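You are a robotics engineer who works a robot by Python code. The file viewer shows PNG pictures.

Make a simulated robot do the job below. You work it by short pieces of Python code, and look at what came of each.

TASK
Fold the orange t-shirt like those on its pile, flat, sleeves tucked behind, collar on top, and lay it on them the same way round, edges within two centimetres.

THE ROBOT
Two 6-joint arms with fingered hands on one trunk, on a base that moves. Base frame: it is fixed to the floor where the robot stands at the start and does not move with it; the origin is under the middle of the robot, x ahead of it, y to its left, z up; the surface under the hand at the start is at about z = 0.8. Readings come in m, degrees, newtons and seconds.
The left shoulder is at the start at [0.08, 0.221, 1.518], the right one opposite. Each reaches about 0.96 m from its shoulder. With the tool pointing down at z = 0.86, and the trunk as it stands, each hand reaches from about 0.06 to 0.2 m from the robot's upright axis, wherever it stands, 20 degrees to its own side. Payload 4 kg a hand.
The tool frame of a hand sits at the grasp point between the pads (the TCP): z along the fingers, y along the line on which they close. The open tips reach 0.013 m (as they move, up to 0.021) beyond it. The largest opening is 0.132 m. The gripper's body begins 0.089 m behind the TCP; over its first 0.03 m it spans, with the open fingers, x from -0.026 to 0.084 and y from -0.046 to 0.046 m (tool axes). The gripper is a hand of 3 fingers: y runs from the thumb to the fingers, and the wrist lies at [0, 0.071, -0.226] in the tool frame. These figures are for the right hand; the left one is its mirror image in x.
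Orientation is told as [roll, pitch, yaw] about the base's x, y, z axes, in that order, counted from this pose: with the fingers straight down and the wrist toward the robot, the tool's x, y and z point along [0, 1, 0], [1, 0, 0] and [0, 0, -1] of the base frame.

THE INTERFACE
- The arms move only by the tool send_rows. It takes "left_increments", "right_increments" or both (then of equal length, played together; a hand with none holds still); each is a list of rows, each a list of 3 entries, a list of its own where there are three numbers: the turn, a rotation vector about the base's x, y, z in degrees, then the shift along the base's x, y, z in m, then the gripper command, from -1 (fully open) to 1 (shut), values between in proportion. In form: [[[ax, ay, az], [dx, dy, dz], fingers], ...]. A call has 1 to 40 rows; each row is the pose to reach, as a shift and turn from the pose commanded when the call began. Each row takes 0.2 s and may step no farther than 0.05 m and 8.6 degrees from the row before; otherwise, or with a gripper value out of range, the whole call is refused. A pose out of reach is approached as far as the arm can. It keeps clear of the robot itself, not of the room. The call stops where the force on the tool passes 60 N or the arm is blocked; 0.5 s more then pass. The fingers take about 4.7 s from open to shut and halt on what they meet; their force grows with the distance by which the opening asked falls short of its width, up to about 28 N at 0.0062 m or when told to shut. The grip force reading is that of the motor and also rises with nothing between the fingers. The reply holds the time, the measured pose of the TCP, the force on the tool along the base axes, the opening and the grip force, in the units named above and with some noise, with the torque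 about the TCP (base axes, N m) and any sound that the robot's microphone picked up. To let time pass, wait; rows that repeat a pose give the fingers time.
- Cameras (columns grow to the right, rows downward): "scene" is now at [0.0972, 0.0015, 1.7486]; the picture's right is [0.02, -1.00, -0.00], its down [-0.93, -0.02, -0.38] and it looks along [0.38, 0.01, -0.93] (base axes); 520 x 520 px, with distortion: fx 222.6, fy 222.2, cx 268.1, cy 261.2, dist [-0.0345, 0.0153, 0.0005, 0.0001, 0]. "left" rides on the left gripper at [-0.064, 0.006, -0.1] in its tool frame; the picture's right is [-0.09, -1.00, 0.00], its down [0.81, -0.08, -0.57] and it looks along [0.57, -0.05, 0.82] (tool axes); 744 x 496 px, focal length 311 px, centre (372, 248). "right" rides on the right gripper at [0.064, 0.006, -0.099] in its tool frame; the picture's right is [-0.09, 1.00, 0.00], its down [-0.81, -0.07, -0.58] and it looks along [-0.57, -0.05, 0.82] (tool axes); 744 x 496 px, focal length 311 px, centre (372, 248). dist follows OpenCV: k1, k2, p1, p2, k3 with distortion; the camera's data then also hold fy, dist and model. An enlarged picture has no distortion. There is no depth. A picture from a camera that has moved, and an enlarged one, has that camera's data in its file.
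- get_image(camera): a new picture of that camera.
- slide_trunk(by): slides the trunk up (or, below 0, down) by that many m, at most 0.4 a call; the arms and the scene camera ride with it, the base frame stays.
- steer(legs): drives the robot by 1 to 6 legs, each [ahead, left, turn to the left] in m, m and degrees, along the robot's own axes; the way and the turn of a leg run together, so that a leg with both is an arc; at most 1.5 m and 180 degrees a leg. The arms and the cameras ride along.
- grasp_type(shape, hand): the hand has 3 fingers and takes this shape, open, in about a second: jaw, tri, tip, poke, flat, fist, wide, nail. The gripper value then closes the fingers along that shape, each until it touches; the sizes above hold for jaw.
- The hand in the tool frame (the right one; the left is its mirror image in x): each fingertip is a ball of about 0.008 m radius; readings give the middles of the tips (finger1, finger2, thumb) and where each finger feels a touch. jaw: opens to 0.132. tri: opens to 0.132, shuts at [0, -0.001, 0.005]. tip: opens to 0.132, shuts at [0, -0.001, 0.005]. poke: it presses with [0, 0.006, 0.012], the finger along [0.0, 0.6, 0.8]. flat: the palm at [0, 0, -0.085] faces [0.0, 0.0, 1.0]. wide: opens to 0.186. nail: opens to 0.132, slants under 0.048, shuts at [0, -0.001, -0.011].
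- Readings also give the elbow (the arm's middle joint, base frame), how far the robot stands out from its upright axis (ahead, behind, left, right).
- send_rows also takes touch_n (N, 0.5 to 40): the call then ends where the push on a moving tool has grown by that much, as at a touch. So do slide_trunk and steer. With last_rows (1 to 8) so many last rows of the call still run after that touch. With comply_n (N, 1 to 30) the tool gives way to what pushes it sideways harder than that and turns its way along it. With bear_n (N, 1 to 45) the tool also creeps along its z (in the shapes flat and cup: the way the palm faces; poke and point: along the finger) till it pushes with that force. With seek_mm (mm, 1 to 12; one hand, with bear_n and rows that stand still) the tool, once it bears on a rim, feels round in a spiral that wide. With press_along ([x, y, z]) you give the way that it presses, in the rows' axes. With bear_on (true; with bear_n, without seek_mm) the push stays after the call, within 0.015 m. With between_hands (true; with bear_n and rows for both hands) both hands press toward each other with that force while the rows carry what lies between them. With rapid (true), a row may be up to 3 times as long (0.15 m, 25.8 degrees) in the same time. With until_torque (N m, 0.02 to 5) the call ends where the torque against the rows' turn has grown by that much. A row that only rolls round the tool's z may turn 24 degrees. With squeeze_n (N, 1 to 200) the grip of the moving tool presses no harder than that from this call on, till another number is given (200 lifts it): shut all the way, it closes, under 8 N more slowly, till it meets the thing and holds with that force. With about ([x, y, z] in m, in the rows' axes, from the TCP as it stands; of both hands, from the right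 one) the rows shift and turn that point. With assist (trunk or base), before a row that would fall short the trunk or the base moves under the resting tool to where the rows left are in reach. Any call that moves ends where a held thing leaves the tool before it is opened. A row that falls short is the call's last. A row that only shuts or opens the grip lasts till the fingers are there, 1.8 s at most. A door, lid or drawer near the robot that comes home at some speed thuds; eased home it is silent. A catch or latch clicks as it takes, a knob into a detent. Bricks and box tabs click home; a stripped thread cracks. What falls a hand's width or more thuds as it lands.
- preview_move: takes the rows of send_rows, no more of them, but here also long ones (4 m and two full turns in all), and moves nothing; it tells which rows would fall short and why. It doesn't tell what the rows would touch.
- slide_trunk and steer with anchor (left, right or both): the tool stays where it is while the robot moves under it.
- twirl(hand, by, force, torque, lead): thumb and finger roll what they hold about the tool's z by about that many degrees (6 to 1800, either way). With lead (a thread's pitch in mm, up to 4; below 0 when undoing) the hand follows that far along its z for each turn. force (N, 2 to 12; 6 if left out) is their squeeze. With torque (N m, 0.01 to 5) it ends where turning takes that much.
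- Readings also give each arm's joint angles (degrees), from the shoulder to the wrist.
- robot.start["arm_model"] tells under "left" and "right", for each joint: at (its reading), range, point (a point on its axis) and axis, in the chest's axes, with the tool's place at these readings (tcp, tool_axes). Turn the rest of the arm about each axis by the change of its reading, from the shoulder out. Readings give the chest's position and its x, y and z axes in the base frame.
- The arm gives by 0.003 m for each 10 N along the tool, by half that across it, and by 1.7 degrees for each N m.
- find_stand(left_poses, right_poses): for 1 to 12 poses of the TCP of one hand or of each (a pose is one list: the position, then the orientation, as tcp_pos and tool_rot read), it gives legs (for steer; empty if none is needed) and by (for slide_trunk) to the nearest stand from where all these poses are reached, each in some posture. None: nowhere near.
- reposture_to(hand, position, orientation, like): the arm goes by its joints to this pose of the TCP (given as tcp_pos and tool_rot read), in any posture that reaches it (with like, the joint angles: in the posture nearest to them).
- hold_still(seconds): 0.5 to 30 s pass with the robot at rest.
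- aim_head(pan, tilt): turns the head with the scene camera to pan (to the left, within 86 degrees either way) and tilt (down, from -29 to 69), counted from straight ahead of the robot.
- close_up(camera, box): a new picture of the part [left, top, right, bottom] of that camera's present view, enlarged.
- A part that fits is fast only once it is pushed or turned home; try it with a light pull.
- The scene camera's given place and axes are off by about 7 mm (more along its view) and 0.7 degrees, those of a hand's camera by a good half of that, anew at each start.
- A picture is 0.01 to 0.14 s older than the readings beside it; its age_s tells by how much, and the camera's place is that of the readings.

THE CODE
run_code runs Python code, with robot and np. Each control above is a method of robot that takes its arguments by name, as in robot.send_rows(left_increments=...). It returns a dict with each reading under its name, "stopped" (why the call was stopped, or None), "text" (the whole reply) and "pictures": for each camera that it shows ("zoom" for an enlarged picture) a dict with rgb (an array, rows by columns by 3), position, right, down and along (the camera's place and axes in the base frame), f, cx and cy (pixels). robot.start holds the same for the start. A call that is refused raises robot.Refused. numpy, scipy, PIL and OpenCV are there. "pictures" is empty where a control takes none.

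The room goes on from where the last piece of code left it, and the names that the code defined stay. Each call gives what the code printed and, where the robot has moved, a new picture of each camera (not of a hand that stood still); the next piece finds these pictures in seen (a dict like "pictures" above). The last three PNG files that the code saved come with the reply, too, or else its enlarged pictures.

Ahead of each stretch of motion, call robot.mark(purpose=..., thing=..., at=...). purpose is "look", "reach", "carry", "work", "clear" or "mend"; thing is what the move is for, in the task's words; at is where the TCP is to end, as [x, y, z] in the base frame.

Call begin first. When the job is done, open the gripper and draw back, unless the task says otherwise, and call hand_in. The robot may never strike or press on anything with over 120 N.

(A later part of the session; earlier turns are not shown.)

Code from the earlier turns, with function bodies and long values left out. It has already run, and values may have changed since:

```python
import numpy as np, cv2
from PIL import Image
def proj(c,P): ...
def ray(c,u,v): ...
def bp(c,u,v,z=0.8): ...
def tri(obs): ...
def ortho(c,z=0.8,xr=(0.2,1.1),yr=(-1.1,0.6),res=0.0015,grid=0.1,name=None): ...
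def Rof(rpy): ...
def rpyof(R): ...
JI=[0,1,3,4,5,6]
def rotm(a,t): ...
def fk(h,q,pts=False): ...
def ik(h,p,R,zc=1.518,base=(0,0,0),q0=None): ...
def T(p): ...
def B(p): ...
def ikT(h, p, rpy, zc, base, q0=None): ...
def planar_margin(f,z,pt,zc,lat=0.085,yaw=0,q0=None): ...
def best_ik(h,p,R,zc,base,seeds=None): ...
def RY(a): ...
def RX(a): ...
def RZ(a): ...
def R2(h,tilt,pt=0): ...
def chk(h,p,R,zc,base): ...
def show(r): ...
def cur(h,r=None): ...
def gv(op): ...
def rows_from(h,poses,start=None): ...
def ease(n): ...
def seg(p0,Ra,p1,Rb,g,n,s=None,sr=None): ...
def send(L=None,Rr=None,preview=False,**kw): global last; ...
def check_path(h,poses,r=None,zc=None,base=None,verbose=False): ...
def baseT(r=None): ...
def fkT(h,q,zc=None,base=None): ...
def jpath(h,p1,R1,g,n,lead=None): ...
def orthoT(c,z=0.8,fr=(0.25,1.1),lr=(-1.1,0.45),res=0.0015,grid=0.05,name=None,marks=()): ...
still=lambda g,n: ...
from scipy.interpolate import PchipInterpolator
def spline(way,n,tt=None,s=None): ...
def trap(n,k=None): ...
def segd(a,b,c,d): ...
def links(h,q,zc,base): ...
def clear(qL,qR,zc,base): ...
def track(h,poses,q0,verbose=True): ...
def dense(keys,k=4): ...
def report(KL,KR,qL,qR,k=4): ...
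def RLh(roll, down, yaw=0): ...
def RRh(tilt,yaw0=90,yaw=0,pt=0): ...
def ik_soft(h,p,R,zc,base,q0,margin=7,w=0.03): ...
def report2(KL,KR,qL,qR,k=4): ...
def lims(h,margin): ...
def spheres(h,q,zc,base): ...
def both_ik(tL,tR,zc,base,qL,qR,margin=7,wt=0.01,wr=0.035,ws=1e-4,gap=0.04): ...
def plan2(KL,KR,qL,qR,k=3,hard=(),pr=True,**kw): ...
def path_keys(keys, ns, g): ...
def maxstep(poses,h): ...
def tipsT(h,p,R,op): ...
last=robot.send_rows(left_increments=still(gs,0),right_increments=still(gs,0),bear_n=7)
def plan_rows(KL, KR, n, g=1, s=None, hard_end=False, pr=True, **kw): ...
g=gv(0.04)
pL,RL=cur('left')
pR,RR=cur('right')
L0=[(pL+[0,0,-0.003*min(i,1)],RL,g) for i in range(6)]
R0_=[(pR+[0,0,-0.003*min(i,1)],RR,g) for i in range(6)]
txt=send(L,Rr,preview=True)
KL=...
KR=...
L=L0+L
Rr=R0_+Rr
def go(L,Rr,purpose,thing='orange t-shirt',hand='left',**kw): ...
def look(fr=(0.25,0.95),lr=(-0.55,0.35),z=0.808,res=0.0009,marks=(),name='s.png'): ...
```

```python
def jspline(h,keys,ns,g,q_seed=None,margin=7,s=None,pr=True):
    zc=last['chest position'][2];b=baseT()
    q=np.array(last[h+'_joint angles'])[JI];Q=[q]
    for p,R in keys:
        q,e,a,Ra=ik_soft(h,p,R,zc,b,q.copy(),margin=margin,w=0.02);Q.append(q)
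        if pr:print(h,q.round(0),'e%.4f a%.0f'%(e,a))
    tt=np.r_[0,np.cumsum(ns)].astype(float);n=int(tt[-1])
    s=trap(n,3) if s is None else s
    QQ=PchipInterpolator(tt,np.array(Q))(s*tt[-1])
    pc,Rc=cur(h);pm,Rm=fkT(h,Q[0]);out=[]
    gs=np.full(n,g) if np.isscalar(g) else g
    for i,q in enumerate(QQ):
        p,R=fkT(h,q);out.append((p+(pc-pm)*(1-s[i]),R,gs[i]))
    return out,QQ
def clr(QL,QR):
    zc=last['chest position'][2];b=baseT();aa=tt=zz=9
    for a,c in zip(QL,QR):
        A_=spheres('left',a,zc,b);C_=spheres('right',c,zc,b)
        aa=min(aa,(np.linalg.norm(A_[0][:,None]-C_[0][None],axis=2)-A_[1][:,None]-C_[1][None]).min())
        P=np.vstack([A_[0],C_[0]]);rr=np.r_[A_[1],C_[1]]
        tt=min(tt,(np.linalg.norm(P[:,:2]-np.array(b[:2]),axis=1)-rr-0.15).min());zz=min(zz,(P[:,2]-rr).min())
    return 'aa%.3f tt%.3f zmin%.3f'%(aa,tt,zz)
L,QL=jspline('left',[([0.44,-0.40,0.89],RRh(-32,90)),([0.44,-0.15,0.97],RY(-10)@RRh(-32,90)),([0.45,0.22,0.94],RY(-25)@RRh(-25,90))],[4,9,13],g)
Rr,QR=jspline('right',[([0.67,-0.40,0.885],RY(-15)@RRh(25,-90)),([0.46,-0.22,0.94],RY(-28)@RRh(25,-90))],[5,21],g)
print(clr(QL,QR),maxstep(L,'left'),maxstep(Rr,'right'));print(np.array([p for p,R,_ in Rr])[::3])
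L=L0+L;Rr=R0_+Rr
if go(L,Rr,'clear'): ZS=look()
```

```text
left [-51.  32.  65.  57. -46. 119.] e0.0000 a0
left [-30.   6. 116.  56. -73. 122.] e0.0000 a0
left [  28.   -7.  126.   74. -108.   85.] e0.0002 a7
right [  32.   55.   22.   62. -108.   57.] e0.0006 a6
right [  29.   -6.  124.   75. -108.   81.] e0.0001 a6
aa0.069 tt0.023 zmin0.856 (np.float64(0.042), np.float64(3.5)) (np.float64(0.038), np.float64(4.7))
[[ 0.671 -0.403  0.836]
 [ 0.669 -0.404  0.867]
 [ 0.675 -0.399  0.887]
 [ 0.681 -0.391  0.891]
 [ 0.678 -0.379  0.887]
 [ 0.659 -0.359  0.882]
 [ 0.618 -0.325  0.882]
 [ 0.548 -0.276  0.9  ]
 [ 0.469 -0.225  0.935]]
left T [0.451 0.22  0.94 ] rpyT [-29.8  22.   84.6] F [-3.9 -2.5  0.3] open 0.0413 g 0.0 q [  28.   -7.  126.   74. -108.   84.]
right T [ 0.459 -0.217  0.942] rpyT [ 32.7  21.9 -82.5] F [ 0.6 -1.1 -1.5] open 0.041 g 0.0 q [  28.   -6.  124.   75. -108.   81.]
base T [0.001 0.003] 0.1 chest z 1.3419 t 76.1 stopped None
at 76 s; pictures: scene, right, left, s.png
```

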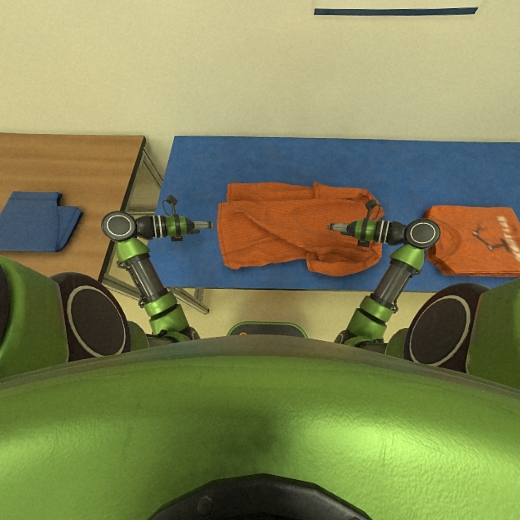

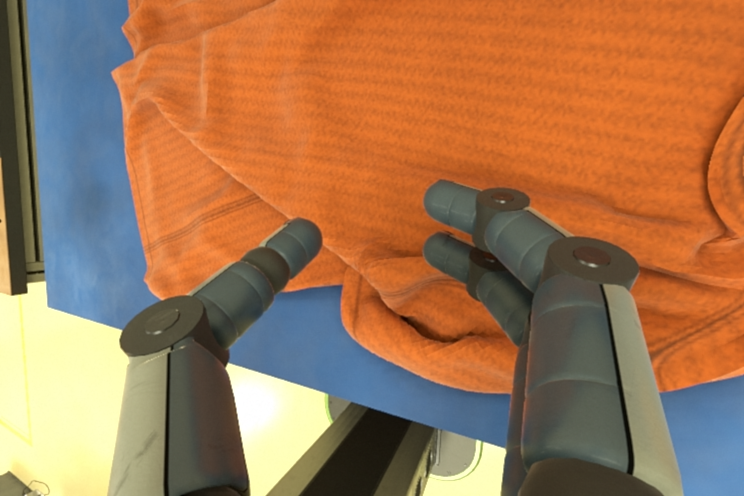

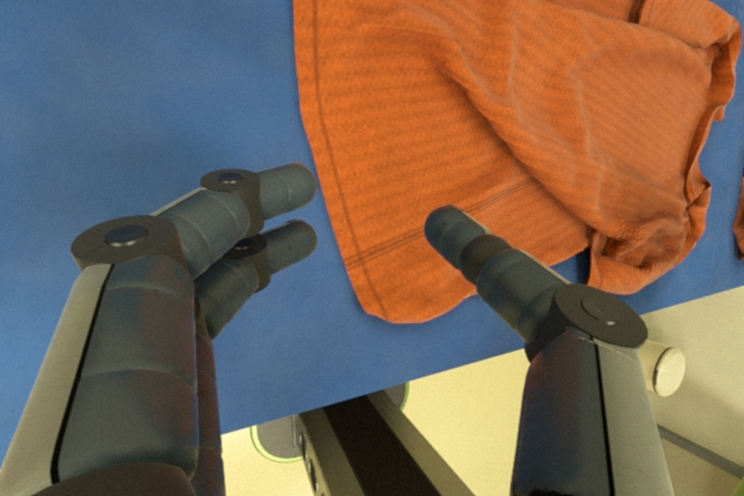

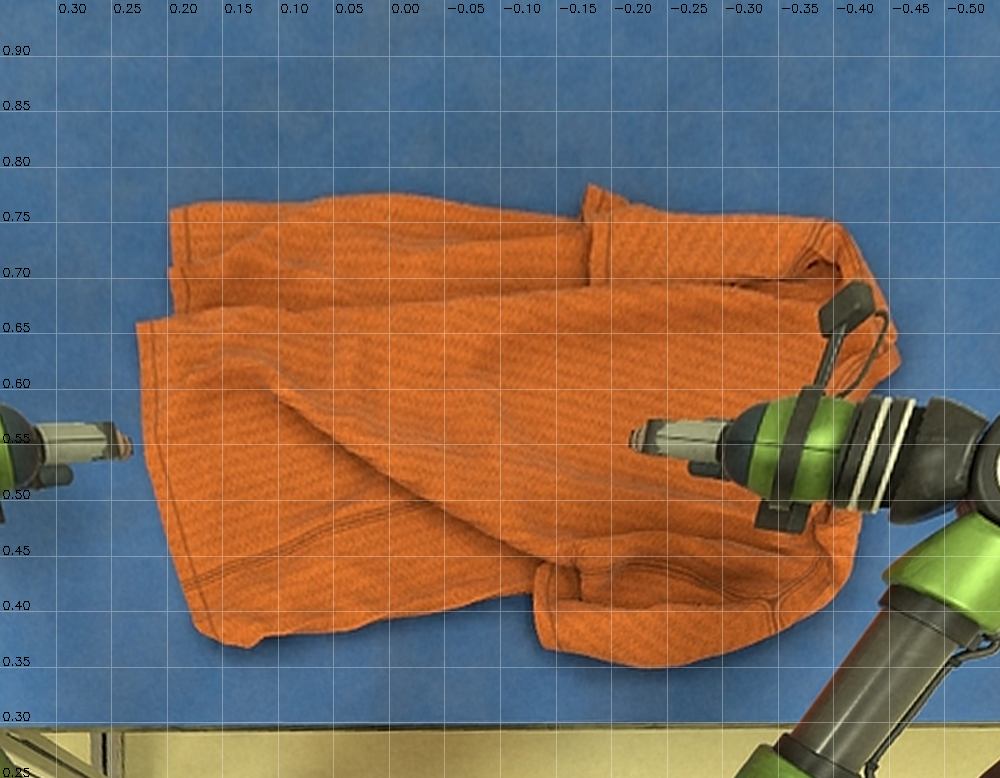

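```python
S5=dict(seen)
A=robot.close_up(camera='scene',box=[298,230,388,285])['pictures']['zoom']
Bz=robot.close_up(camera='scene',box=[303,172,388,227])['pictures']['zoom']
C=robot.close_up(camera='left',box=[540,0,744,310])['pictures']['zoom']
```

```text
at 76 s; pictures: 087_zoom.png, 088_zoom.png, 089_zoom.png
```

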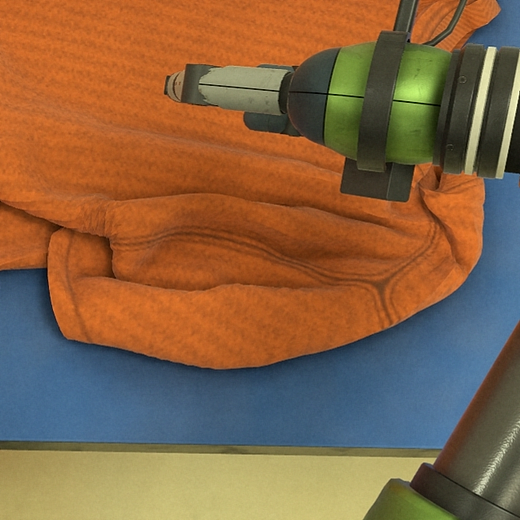

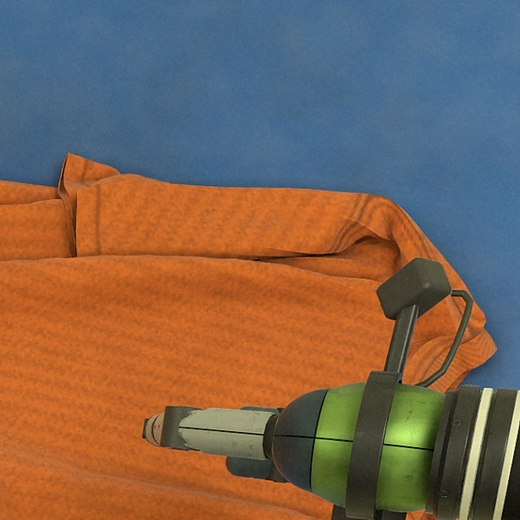

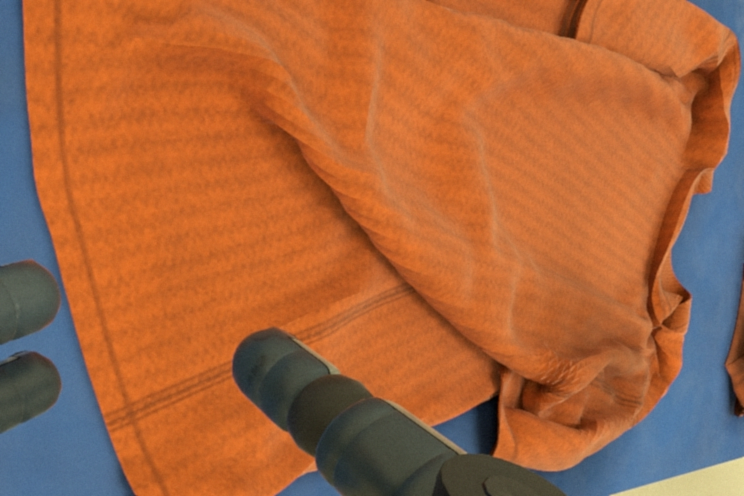

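```python
D=robot.close_up(camera='right',box=[310,220,560,400])['pictures']['zoom']
E=robot.close_up(camera='scene',box=[208,175,308,275])['pictures']['zoom']
```

```text
at 76 s; pictures: 090_zoom.png, 091_zoom.png
```

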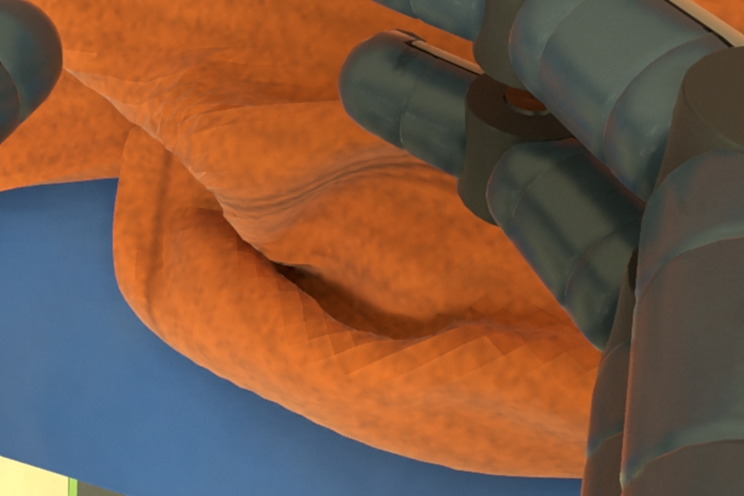

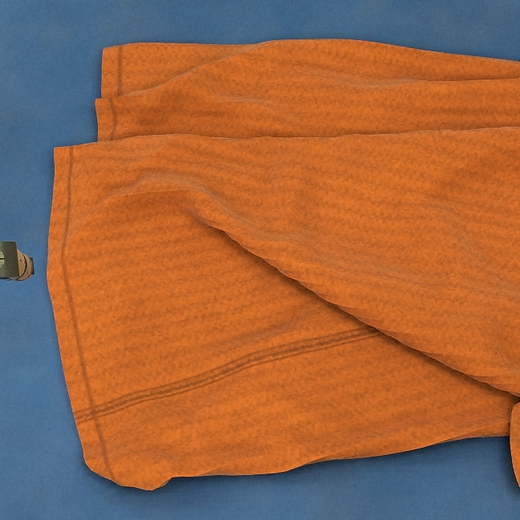

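```python
print('seam@hem scene',T(bp(E,75,417,0.806)),'left',T(bp(S5['left'],345,266,0.806)),tri([(E,75,417),(S5['left'],345,266)]))
print('seam in',T(bp(E,160,393,0.806)),T(bp(E,375,330,0.806)))
print('cuff scene',[T(bp(A,u,v,0.815)) for u,v in [(52,233),(48,275),(62,338),(380,290)]])
print('cuff right',[T(bp(D,u,v,0.815)) for u,v in [(125,135),(113,250),(140,320)]])
for bf,zc in [(-0.19,1.40),(-0.15,1.44)]:
    b1=(bf,-0.03,0);b2=(0.0,-0.03,0)
    print(bf,zc)
    KL=[([0.415,0.165,0.87],RY(-12)@Rof([0,0,35]),zc,b1),([0.415,0.165,0.813],Rof([0,0,35]),zc,b1),([0.29,0.2,0.87],RY(-35)@Rof([0,0,15]),zc,b1),([0.3,0.2,0.92],RY(-45)@Rof([0,0,15]),zc,b1),
        ([0.45,0.2,0.92],RY(-45)@Rof([0,0,15]),zc,b2),([0.48,0.2,0.83],RY(-25)@Rof([0,0,15]),zc,b2)]
    KR=[([0.385,-0.17,0.87],Rof([0,0,-90]),zc,b1),([0.385,-0.17,0.813],Rof([0,0,-90]),zc,b1),([0.18,-0.29,0.88],RY(-35)@Rof([0,0,-60]),zc,b1),([0.28,-0.29,1.02],RY(-50)@Rof([0,0,-80]),zc,b1),
        ([0.47,-0.29,1.0],RY(-40)@Rof([0,0,-100]),zc,b2),([0.60,-0.29,0.83],RY(0)@Rof([0,0,-135]),zc,b2)]
    plan2(KL,KR,[0,20,80,20,-100,40],[0,20,80,40,-90,90],hard=(1,))
```

```text
seam@hem scene [0.423 0.186 0.806] left [0.413 0.184 0.806] (array([0.376, 0.258, 0.816]), [array([-2.8,  2.3]), array([ 2.3, -2.2])])
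seam in [0.444 0.125 0.806] [ 0.5   -0.033  0.806]
cuff scene [array([ 0.437, -0.133,  0.815]), array([ 0.407, -0.129,  0.815]), array([ 0.364, -0.136,  0.815]), array([ 0.401, -0.342,  0.815])]
cuff right [array([ 0.421, -0.136,  0.815]), array([ 0.383, -0.133,  0.815]), array([ 0.362, -0.144,  0.815])]
-0.19 1.4
0 L [  -3.   14.   91.   13. -108.   41.] [-20.  -1.  -1.] R [ -1.  18.  84.  41. -99.  99.] [ 1.  0. -0.] e0.000 aa0.194 tt0.097
1 L [  -2.   25.   64.   16. -108.   40.] [-16.  -1.  -1.] R [ -1.  18.  75.  40. -92.  93.] [-0.  0.  0.] e0.013 aa0.193 tt0.103
2 L [   4.   -9.  116.    9. -108.   11.] [-4.  0. -0.] R [ 11. -33. 132.  21. -82.  45.] [-18.  -3.  -0.] e0.000 aa0.244 tt0.003
3 L [   5.  -10.  124.   11. -108.   10.] [-0.  0. -0.] R [ 10. -25. 140.  31. -71.  60.] [-19.   4.   0.] e0.002 aa0.323 tt0.003
4 L [   6.  -16.  129.   11. -108.    9.] [ 0.  0. -0.] R [ 19. -14. 136.  45. -89.  82.] [-7. -1. -0.] e0.000 aa0.317 tt0.003
5 L [   3.   -7.  109.    8. -108.   12.] [-8. -0. -0.] R [ 13.  13.  84.  39. -73. 118.] [ 6.  0. -0.] e0.000 aa0.339 tt0.019
-0.15 1.44
0 L [  -2.   10.   90.   16. -108.   40.] [-15.  -1.  -1.] R [ -1.  12.  87.  41. -96.  96.] [ 1. -0. -0.] e0.000 aa0.200 tt0.082
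1 L [  -1.   21.   64.   18. -108.   39.] [-11.  -0.  -1.] R [ -1.  12.  77.  40. -89.  90.] [-0.  0.  0.] e0.009 aa0.199 tt0.090
2 L [   5.  -13.  114.   10. -108.    9.] [ 2.  0. -0.] R [ 11. -41. 128.  21. -69.  41.] [-20.  -3.  -0.] e0.000 aa0.250 tt0.004
3 L [   6.  -17.  123.   11. -102.    7.] [1. 0. 0.] R [ 11. -31. 140.  30. -69.  59.] [-19.  -0.  -0.] e0.000 aa0.314 tt0.004
4 L [   6.  -18.  123.   10. -101.    7.] [ 0. -0. -0.] R [ 12. -18. 133.  34. -78.  82.] [-14.  -0.  -0.] e0.000 aa0.314 tt0.004
5 L [   4.   -4.  100.    9. -107.   11.] [-3. -0. -0.] R [ 13.  14.  77.  41. -68. 114.] [ 5.  1. -0.] e0.000 aa0.335 tt0.018
at 76 s; pictures: none, as the robot has not moved
```

```python
for bf,bl,zc in [(-0.22,-0.04,1.342)]:
    b1=(bf,bl,0);b2=(0.0,bl,0)
    print(bf,zc)
    KL=[([0.451,0.22,0.94],cur('left')[1],zc,baseT()),([0.451,0.22,0.94],cur('left')[1],zc,b1),([0.415,0.16,0.813],Rof([0,0,100]),zc,b1),([0.29,0.2,0.87],RY(-10)@RRh(-15,90),zc,b1),([0.28,0.2,0.92],RY(-15)@RRh(-25,90),zc,b1),
        ([0.50,0.2,0.92],RY(-15)@RRh(-25,90),zc,b2),([0.48,0.2,0.83],RRh(0,90),zc,b2)]
    KR=[([0.459,-0.217,0.94],cur('right')[1],zc,baseT()),([0.459,-0.217,0.94],cur('right')[1],zc,b1),([0.385,-0.165,0.813],Rof([0,0,-90]),zc,b1),([0.19,-0.28,0.89],RY(-30)@RRh(10,-70),zc,b1),([0.26,-0.28,1.02],RY(-40)@RRh(25,-90),zc,b1),
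        ([0.48,-0.28,1.02],RY(-40)@RRh(25,-90),zc,b2),([0.60,-0.28,0.83],RY(0)@Rof([0,0,-135]),zc,b2)]
    plan2(KL,KR,np.array(last['left_joint angles'])[JI],np.array(last['right_joint angles'])[JI],hard=(0,1,2),margin=4)
```

```text
-0.22 1.342
0 L [  28.   -7.  126.   74. -108.   84.] [0. 0. 0.] R [  29.   -7.  124.   75. -108.   81.] [-0. -0.  0.] e0.000 aa0.335 tt0.028
1 L [ 21.  25.  84.  70. -99.  77.] [-0. -0. -0.] R [ 12.  22.  88.  68. -91.  79.] [-0.  0.  0.] e0.000 aa0.385 tt0.072
2 L [  5.  27.  72.  40. -94.  99.] [ 0. -0.  0.] R [ -3.  23.  77.  40. -96.  99.] [ 0.  0. -0.] e0.000 aa0.237 tt0.137
3 L [  19.    7.  106.   57. -111.   90.] [-4. -1. -1.] R [  18.  -16.  134.   41. -111.   61.] [-11.  -4.   0.] e0.001 aa0.298 tt0.001
4 L [  23.    5.  114.   65. -111.   92.] [-9. -3. -3.] R [  30.    0.  132.   77. -111.   83.] [-7.  0. -0.] e0.000 aa0.364 tt0.005
5 L [  23.    5.  114.   66. -111.   92.] [-8. -3. -3.] R [  31.    0.  130.   79. -111.   82.] [-4.  1.  1.] e0.000 aa0.389 tt0.066
6 L [  12.    5.  106.   42. -111.   94.] [-1. -2. -2.] R [ 12.  12.  93.  41. -78. 124.] [ 9.  0. -1.] e0.000 aa0.383 tt0.074
at 76 s; pictures: none, as the robot has not moved
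```

```python
robot.mark(purpose='reach',thing='orange t-shirt',at=B([0.413,0.16,0.86]).tolist())
last=robot.steer(legs=[[-0.22,-0.04,0]],anchor='both');show(last)
g=gv(0.04)
KL=[cur('left'),([0.413,0.16,0.855],Rof([0,0,100]))]
KR=[cur('right'),([0.385,-0.168,0.865],Rof([0,0,-90]))]
L,Rr=plan_rows(KL,KR,10,g=g,hard_end=True,margin=4)
if go(L,Rr,'reach'):
    mk=tipsT('left',[0.413,0.157,0.815],Rof([0,0,100]),0.04)+tipsT('right',[0.385,-0.168,0.815],RRh(0,-90),0.04)
    a=orthoT(seen['left'],0.806,(0.30,0.52),(0.04,0.28),0.0005,marks=mk)
    b=orthoT(seen['right'],0.815,(0.30,0.52),(-0.3,-0.06),0.0005,marks=mk)
    Image.fromarray(np.hstack([a,b])).save('s.png')
```

```text
left T [0.449 0.221 0.94 ] rpyT [-29.8  22.1  84.6] F [-4.1 -2.2  0.1] open 0.0413 g 0.1 q [ 21.  25.  85.  70. -99.  78.]
right T [ 0.458 -0.216  0.941] rpyT [ 32.6  21.8 -82.4] F [ 0.2 -1.1 -1.7] open 0.041 g 0.0 q [ 12.  22.  89.  68. -92.  79.]
base T [-0.23  -0.036] 0.4 chest z 1.3419 t 81.3 stopped None
e0.0000 aa0.239 tt0.151 zmin0.880 dev [2. 0. 0.] [1. 0. 0.] end [  4.  29.  75.  40. -98. 103.] [  -1.   26.   82.   41. -102.  103.] (np.float64(0.013), np.float64(4.9)) (np.float64(0.014), np.float64(5.0))
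left T [0.413 0.16  0.855] rpyT [  0.1  -0.1 100.1] F [-1.5 -1.3  0. ] open 0.0413 g 0.0 q [  5.  27.  78.  40. -99. 104.]
right T [ 0.385 -0.168  0.865] rpyT [  0.1   0.2 -90.2] F [ 0.7 -1.   0. ] open 0.041 g 0.0 q [  -2.   25.   84.   41. -103.  104.]
base T [-0.23  -0.036] 0.4 chest z 1.3419 t 83.9 stopped None
at 84 s; pictures: scene, right, left, s.png
```

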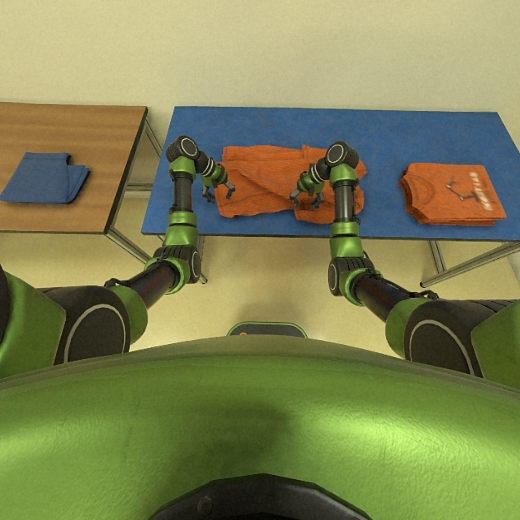

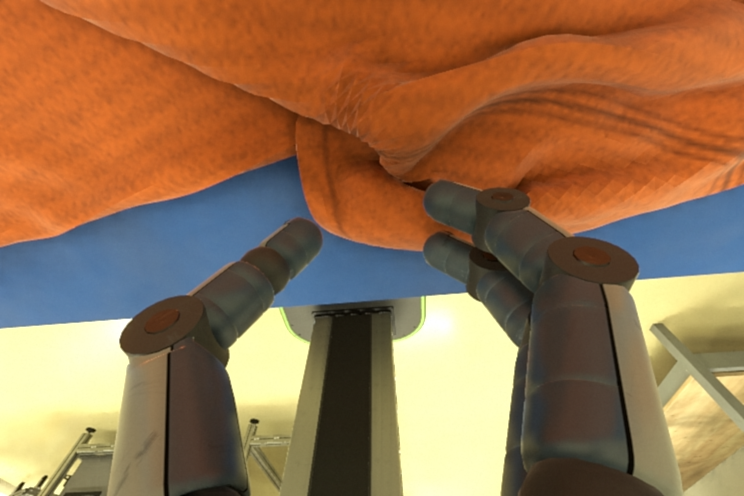

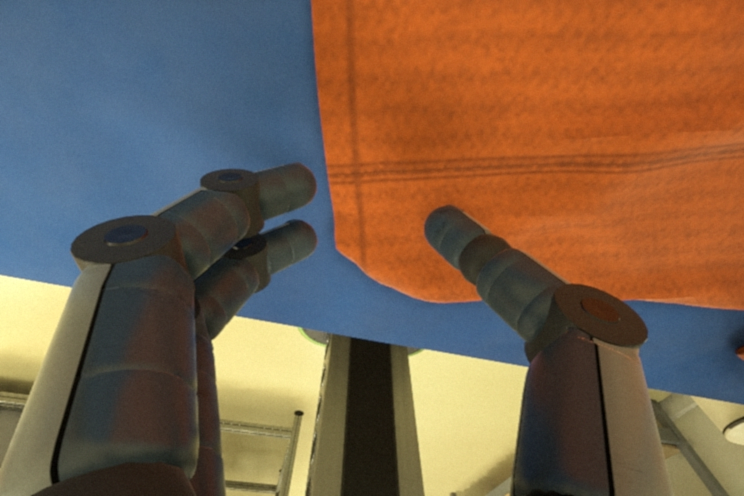

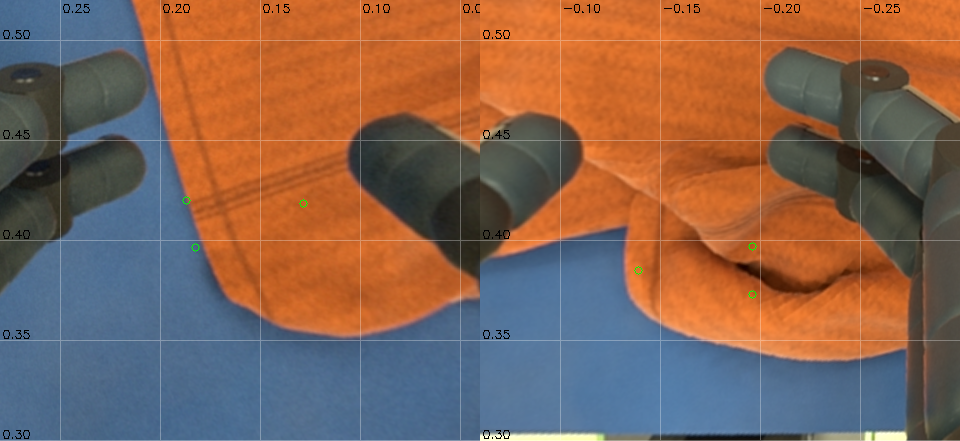

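```python
def pinch(tL,tR,g,n=5,force=7,close=True):
    global last
    L=seg(*cur('left'),tL[0],tL[1],g,n) if tL else None
    Rr=seg(*cur('right'),tR[0],tR[1],g,n) if tR else None
    if not go(L,Rr,'reach'): return False
    def a(x):
        d={}
        if tL:d['left_increments']=x
        if tR:d['right_increments']=x
        return d
    last=robot.send_rows(**a(still(g,6)),bear_n=force);show(last)
    if close: shut(bool(tL),bool(tR),g,force)
    return True
def shut(l,r_,g,force=7):
    global last
    robot.mark(purpose='work',thing='orange t-shirt',at=last['left_tcp_pos' if l else 'right_tcp_pos'])
    x=still(list(np.linspace(g,1,8)[1:])+[1],0);d={}
    if l:d['left_increments']=x
    if r_:d['right_increments']=x
    last=robot.send_rows(**d,bear_n=force);show(last);print(last['left_fingertips'],last['right_fingertips'])
pinch(([0.425,0.149,0.823],Rof([0,0,107])),([0.376,-0.169,0.826],Rof([0,0,-103])),g,close=False)
```

```text
left T [0.424 0.149 0.823] rpyT [  0.1  -0.1 106.8] F [-1.8 -1.4 -0.6] open 0.0413 g 0.0 q [  3.  27.  74.  39. -90. 107.]
right T [ 0.377 -0.169  0.826] rpyT [   0.1   -0.2 -102.9] F [ 0.2 -0.7  0.7] open 0.041 g 0.1 q [ -2.  20.  85.  38. -92. 111.]
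base T [-0.23  -0.036] 0.4 chest z 1.3419 t 85.3 stopped None
left T [0.424 0.148 0.815] rpyT [ -0.2   0.2 106.8] F [-3.2 -1.4  7.7] open 0.0413 g 0.0 q [  3.  27.  72.  39. -88. 106.]
right T [ 0.376 -0.169  0.815] rpyT [   0.3   -0.5 -103. ] F [-1.3 -0.6  9.1] open 0.0413 g 0.1 q [ -2.  20.  84.  38. -90. 110.]
base T [-0.23  -0.036] 0.4 chest z 1.3422 t 86.9 stopped None
at 87 s; pictures: scene, right, left
```

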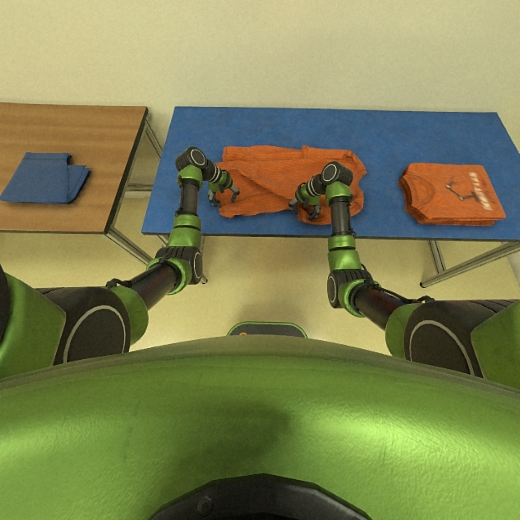

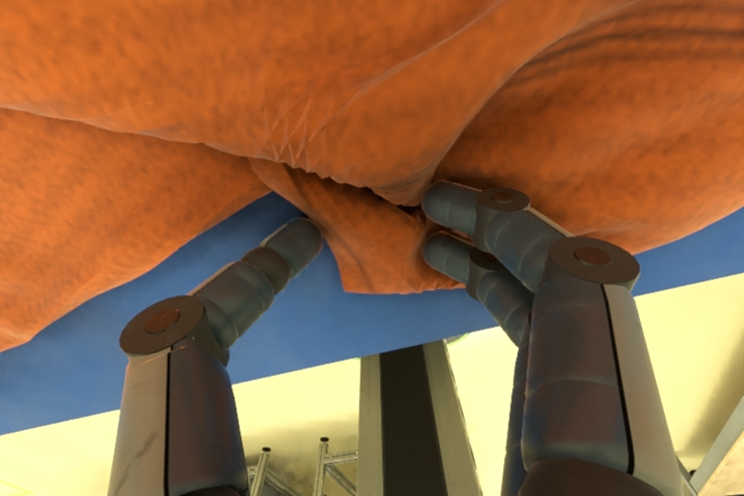

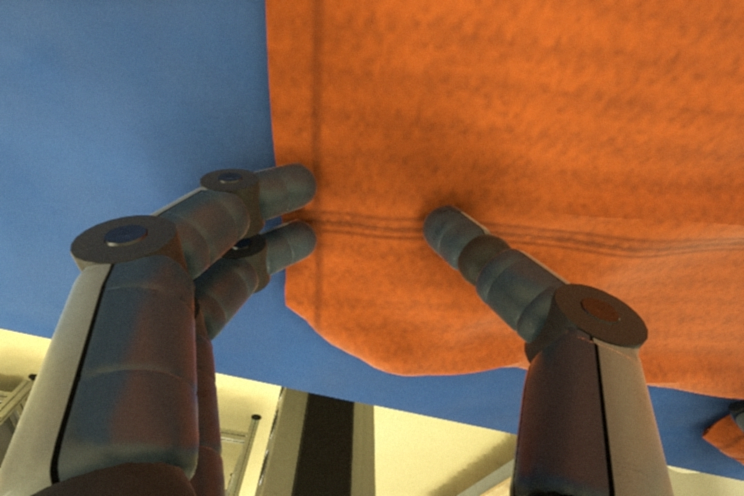

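```python
robot.close_up(camera='right',box=[250,130,510,310])
robot.close_up(camera='scene',box=[280,180,340,235])
```

```text
at 87 s; pictures: 100_zoom.png, 101_zoom.png
```

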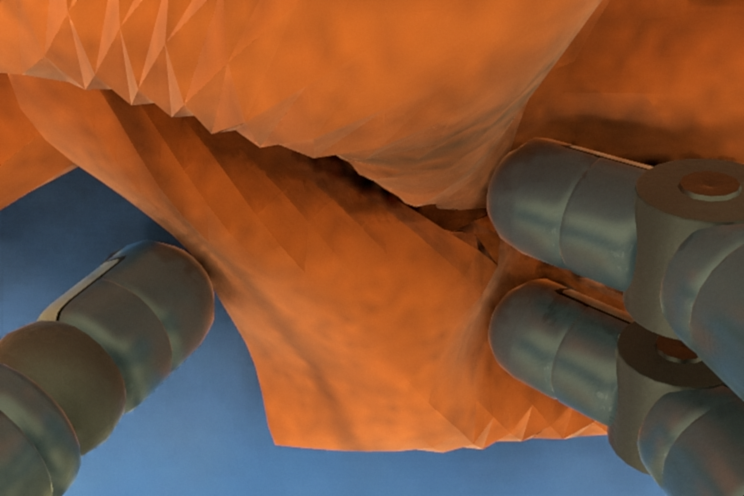

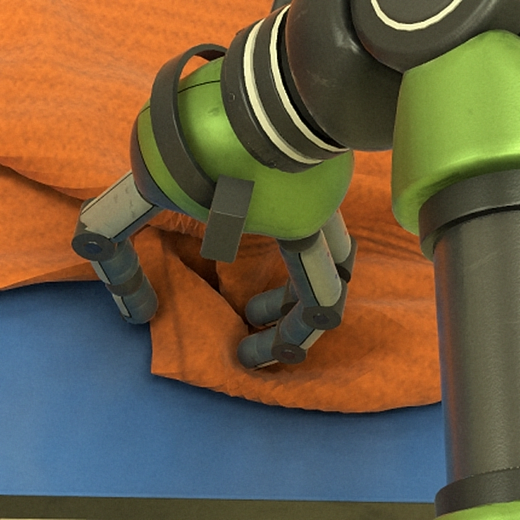

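```python
pR,RR=cur('right')
Rr=path_keys([(pR,RR),(pR+[0,0,0.022],RR),([0.360,-0.174,0.838],Rof([0,0,-98])),([0.359,-0.175,0.822],Rof([0,0,-98]))],[2,2,3],g)
if go(None,Rr,'mend'):
    last=robot.send_rows(right_increments=still(g,6),bear_n=7);show(last)
    robot.close_up(camera='right',box=[250,130,510,310])
    robot.close_up(camera='scene',box=[280,180,340,235])
```

```text
left T [0.425 0.149 0.816] rpyT [ -0.1   0.2 106.7] F [-3.5 -1.7  7.8] open 0.0398 g 0.1 q [  3.  27.  72.  39. -88. 106.]
right T [ 0.359 -0.174  0.819] rpyT [ -0.2   0.3 -97.8] F [-0.1 -0.6  0.1] open 0.0402 g 0.1 q [ -1.  18.  86.  40. -95. 106.]
base T [-0.23  -0.036] 0.4 chest z 1.342 t 88.8 stopped None
left T [0.425 0.149 0.816] rpyT [ -0.1   0.3 106.7] F [-3.1 -1.8  7.4] open 0.0402 g 0.1 q [  4.  27.  72.  39. -88. 106.]
right T [ 0.359 -0.175  0.815] rpyT [ -0.1   0.1 -97.8] F [-0.8 -0.1  6.5] open 0.041 g 0.1 q [ -1.  18.  86.  40. -95. 106.]
base T [-0.23  -0.036] 0.4 chest z 1.342 t 90.7 stopped None
at 91 s; pictures: scene, right, 105_zoom.png, 106_zoom.png
```

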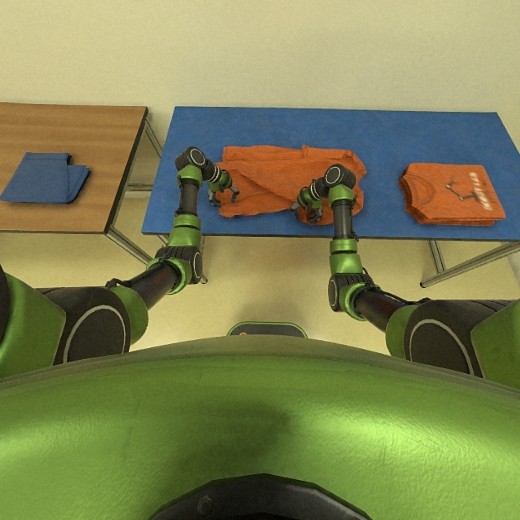

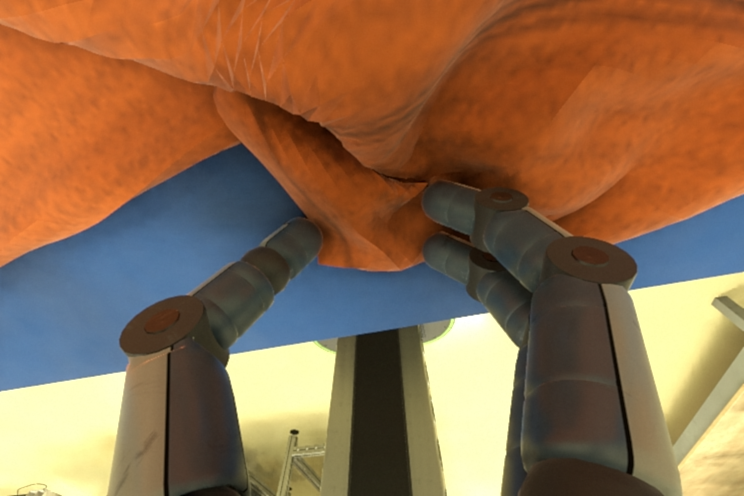

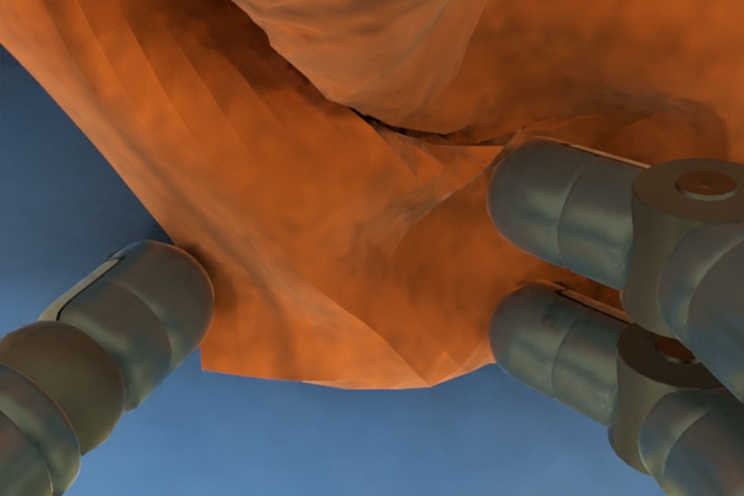

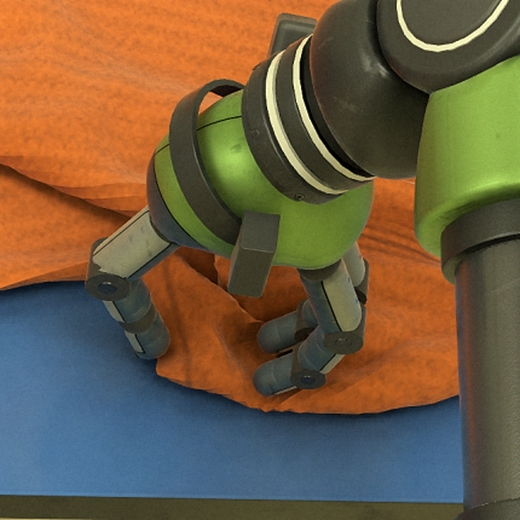

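```python
shut(True,True,g)
robot.close_up(camera='right',box=[280,150,460,300])
robot.close_up(camera='left',box=[280,150,460,300])
```

```text
left T [0.425 0.149 0.812] rpyT [ -0.1  -0.1 106.8] F [-2.3 -2.   6.2] open 0.0097 g 28.0 q [  3.  27.  71.  39. -88. 106.]
right T [ 0.359 -0.175  0.812] rpyT [  0.    0.3 -97.8] F [-0.2 -0.6  6.4] open 0.0109 g 27.8 q [ -1.  18.  85.  40. -94. 106.]
base T [-0.23  -0.036] 0.4 chest z 1.3419 t 95.0 stopped None
[[-0.0123, 0.0068, 0.0022], [0.013, 0.0074, 0.0025], [0.0007, -0.0041, -0.0007]] [[0.0131, 0.0074, 0.002], [-0.0124, 0.0058, 0.0024], [-0.0002, -0.006, -0.0007]]
at 95 s; pictures: scene, right, left, 109_zoom.png, 110_zoom.png
```

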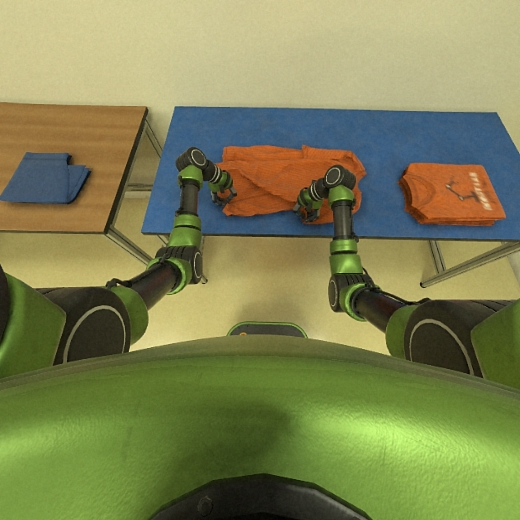

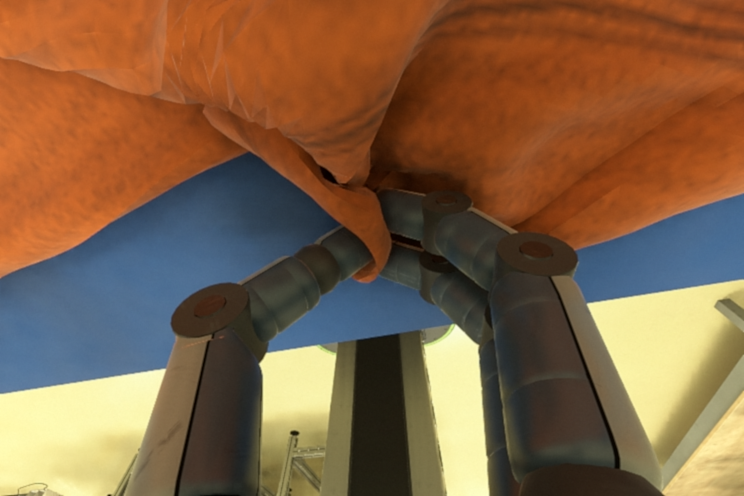

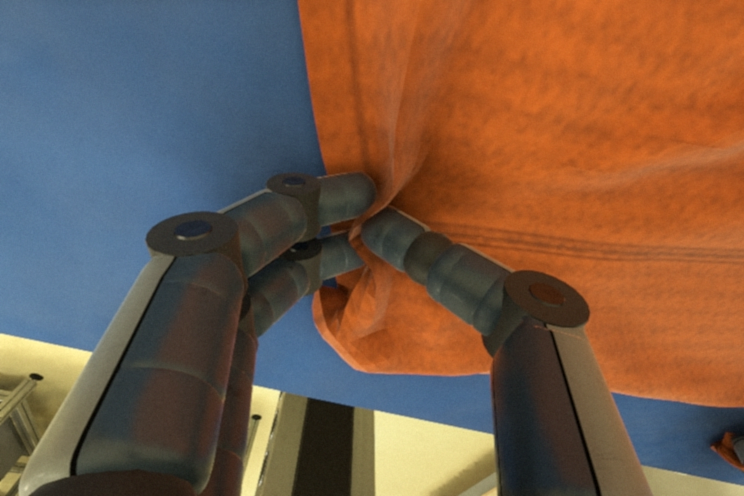

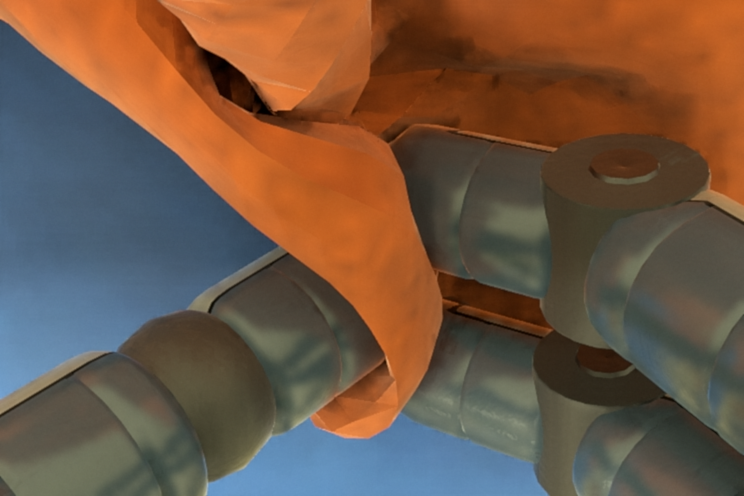

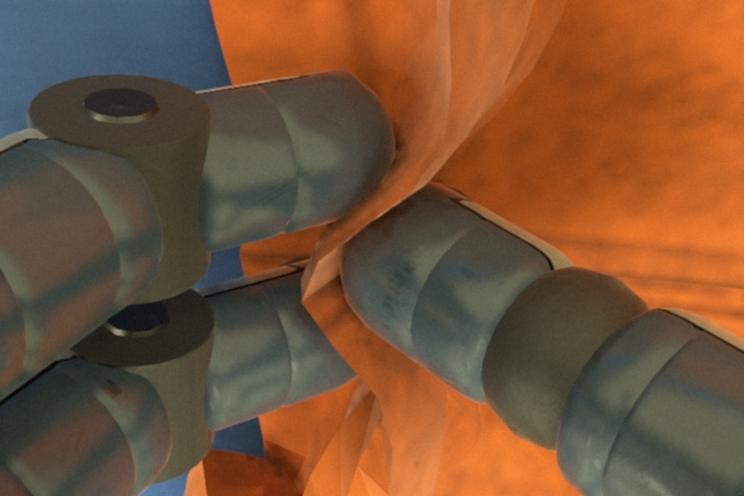

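```python
KL=[cur('left'),([0.41,0.152,0.845],Rof([0,0,104])),([0.283,0.185,0.85],RY(-12)@RRh(-12,90))]
KR=[cur('right'),([0.345,-0.18,0.85],RY(-3)@Rof([0,0,-95])),([0.185,-0.295,0.865],RY(-28)@RRh(8,-70))]
L,Rr=plan_rows(KL,KR,16,margin=5)
if go(L,Rr,'work'): ZS=look(fr=(0.12,0.9))
```

```text
e0.0006 aa0.241 tt0.000 zmin0.841 dev [1. 0. 0.] [12.  4.  0.] end [  16.    6.  104.   56. -107.   87.] [  20.  -15.  130.   38. -110.   58.] (np.float64(0.015), np.float64(2.2)) (np.float64(0.024), np.float64(4.1))
left T [0.283 0.185 0.847] rpyT [-12.2  11.6  87.8] F [-2.5 -3.7  0. ] open 0.0082 g 27.5 q [  17.    4.  105.   56. -107.   86.]
right T [ 0.185 -0.294  0.863] rpyT [ 25.5 -12.9 -74.1] F [ 1.6  1.6 -0.8] open 0.0086 g 28.4 q [  20.  -17.  131.   38. -110.   58.]
base T [-0.23  -0.036] 0.4 chest z 1.3419 t 98.7 stopped None
at 99 s; pictures: scene, right, left, s.png
```

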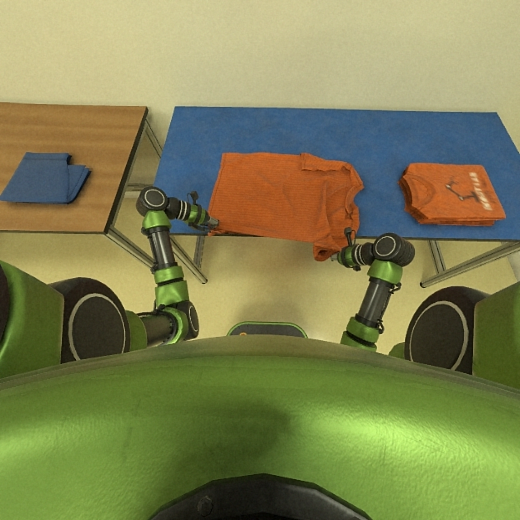

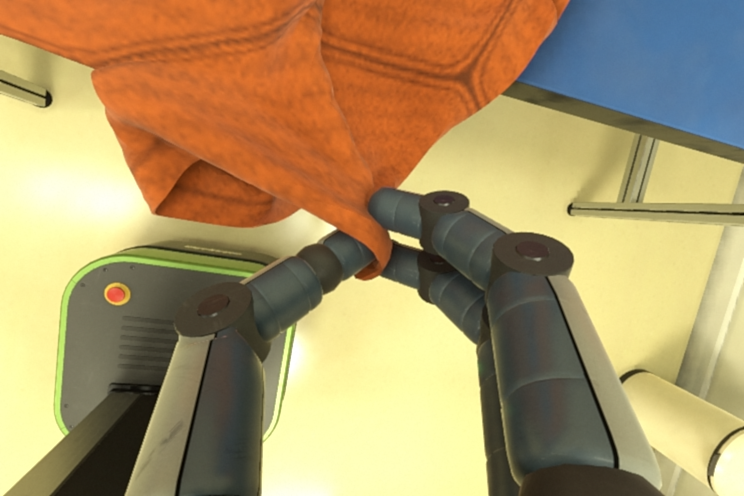

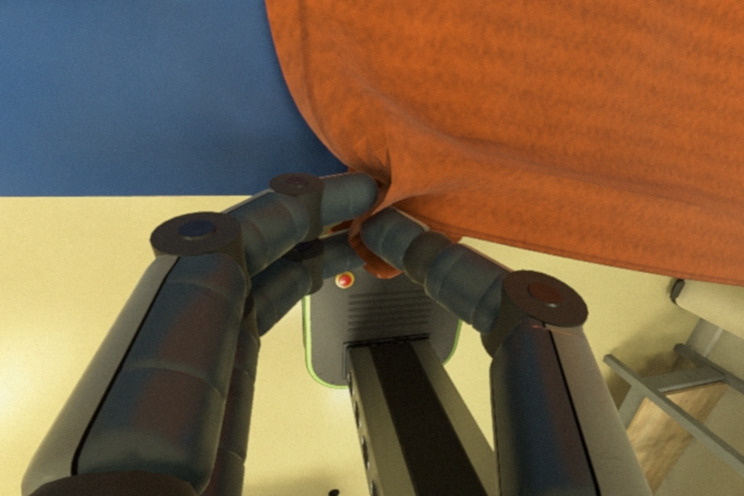

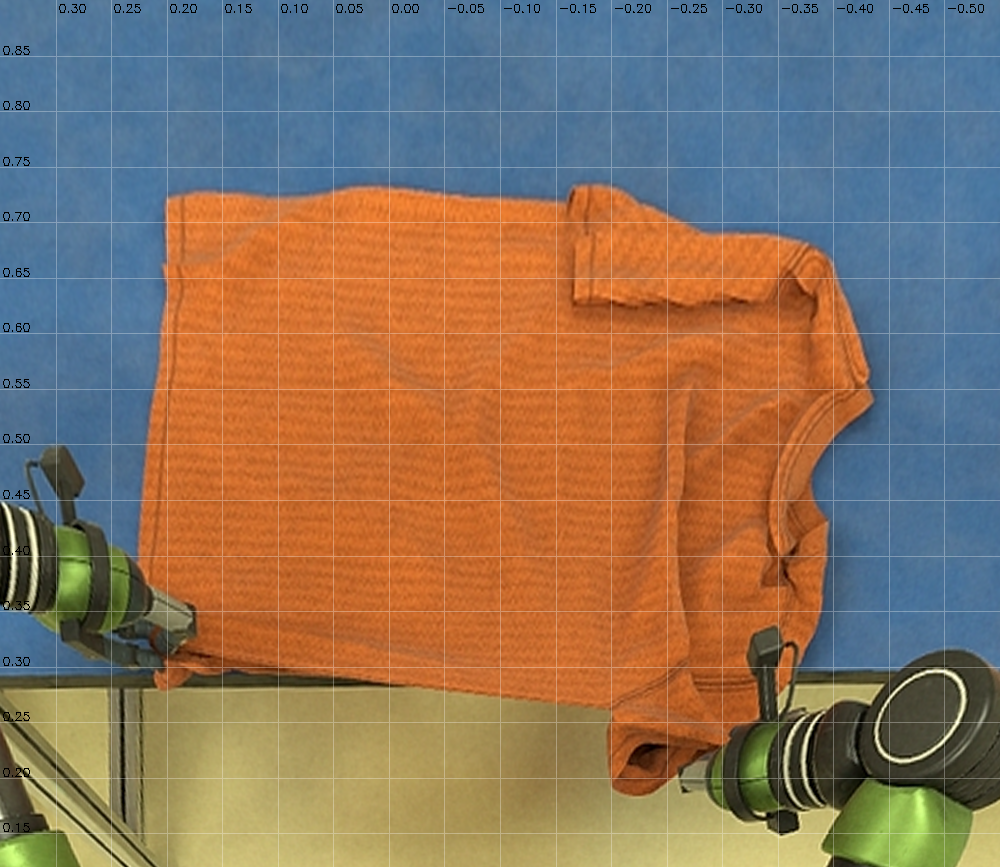

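```python
S6=dict(seen)
A=robot.close_up(camera='scene',box=[298,190,378,270])['pictures']['zoom']
Bz=robot.close_up(camera='scene',box=[295,145,370,220])['pictures']['zoom']
C=robot.close_up(camera='right',box=[70,0,580,300])['pictures']['zoom']
```

```text
at 99 s; pictures: 117_zoom.png, 118_zoom.png, 119_zoom.png
```

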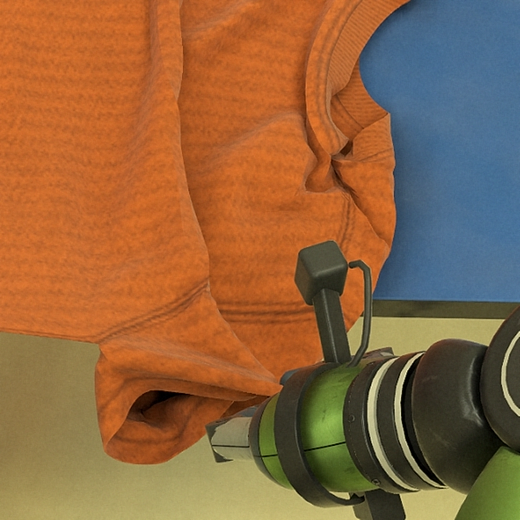

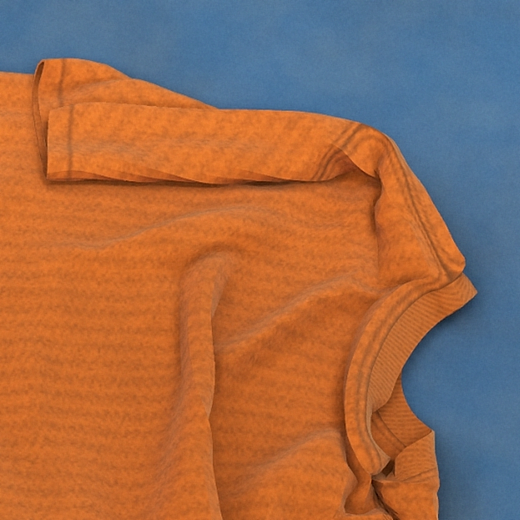

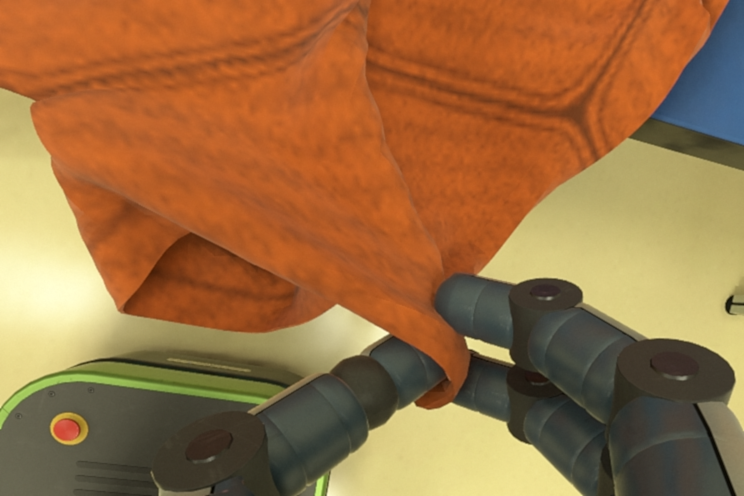

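```python
for nm,(c,u,v) in {'near shoulder pt':(A,345,312),'near seam':(A,347,220),'near neck seam':(A,335,160),'far shoulder pt':(Bz,372,135),'far seam mid':(Bz,415,200),'far neck seam':(Bz,452,275),'far cuff corner':(Bz,48,180)}.items(): print(nm,T(bp(c,u,v,0.812)))
print('right cam shoulder pt',T(bp(C,585,120,0.808)),T(bp(C,665,0,0.81)))
b1=(-0.08,-0.16,0);zc=1.342
KL=[([0.33,-0.355,0.86],RRh(-10,90),zc,b1),([0.32,-0.355,0.813],RRh(0,90),zc,b1),([0.315,-0.44,0.84],RRh(-15,90),zc,b1)]
KR=[([0.63,-0.39,0.86],RY(-10)@RRh(10,-100),zc,b1),([0.63,-0.39,0.813],RRh(0,-110),zc,b1),([0.655,-0.44,0.84],RY(-10)@RRh(10,-100),zc,b1)]
o=plan2(KL,KR,[-40,10,90,40,-70,120],[10,40,40,40,-80,90],hard=(1,),margin=4)
```

```text
near shoulder pt [ 0.284 -0.348  0.812]
near seam [ 0.349 -0.357  0.812]
near neck seam [ 0.392 -0.355  0.812]
far shoulder pt [ 0.664 -0.383  0.812]
far seam mid [ 0.609 -0.405  0.812]
far neck seam [ 0.548 -0.421  0.812]
far cuff corner [ 0.62  -0.167  0.812]
right cam shoulder pt [ 0.274 -0.345  0.808] [ 0.321 -0.365  0.81 ]
0 L [-42.  11.  99.  39. -73. 132.] [3. 0. 0.] R [ 11.  36.  61.  51. -91.  89.] [-1. -1. -0.] e0.000 aa0.046 tt0.018
1 L [-46.  14.  91.  28. -74. 136.] [ 2. -0. -0.] R [  7.  40.  49.  40. -81.  99.] [ 0. -0. -0.] e0.001 aa0.035 tt0.010
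2 L [-49.  17.  86.  38. -61. 134.] [ 1.  0. -0.] R [ 15.  44.  43.  50. -87.  79.] [-2. -0.  0.] e0.000 aa0.040 tt0.005
at 99 s; pictures: none, as the robot has not moved
```

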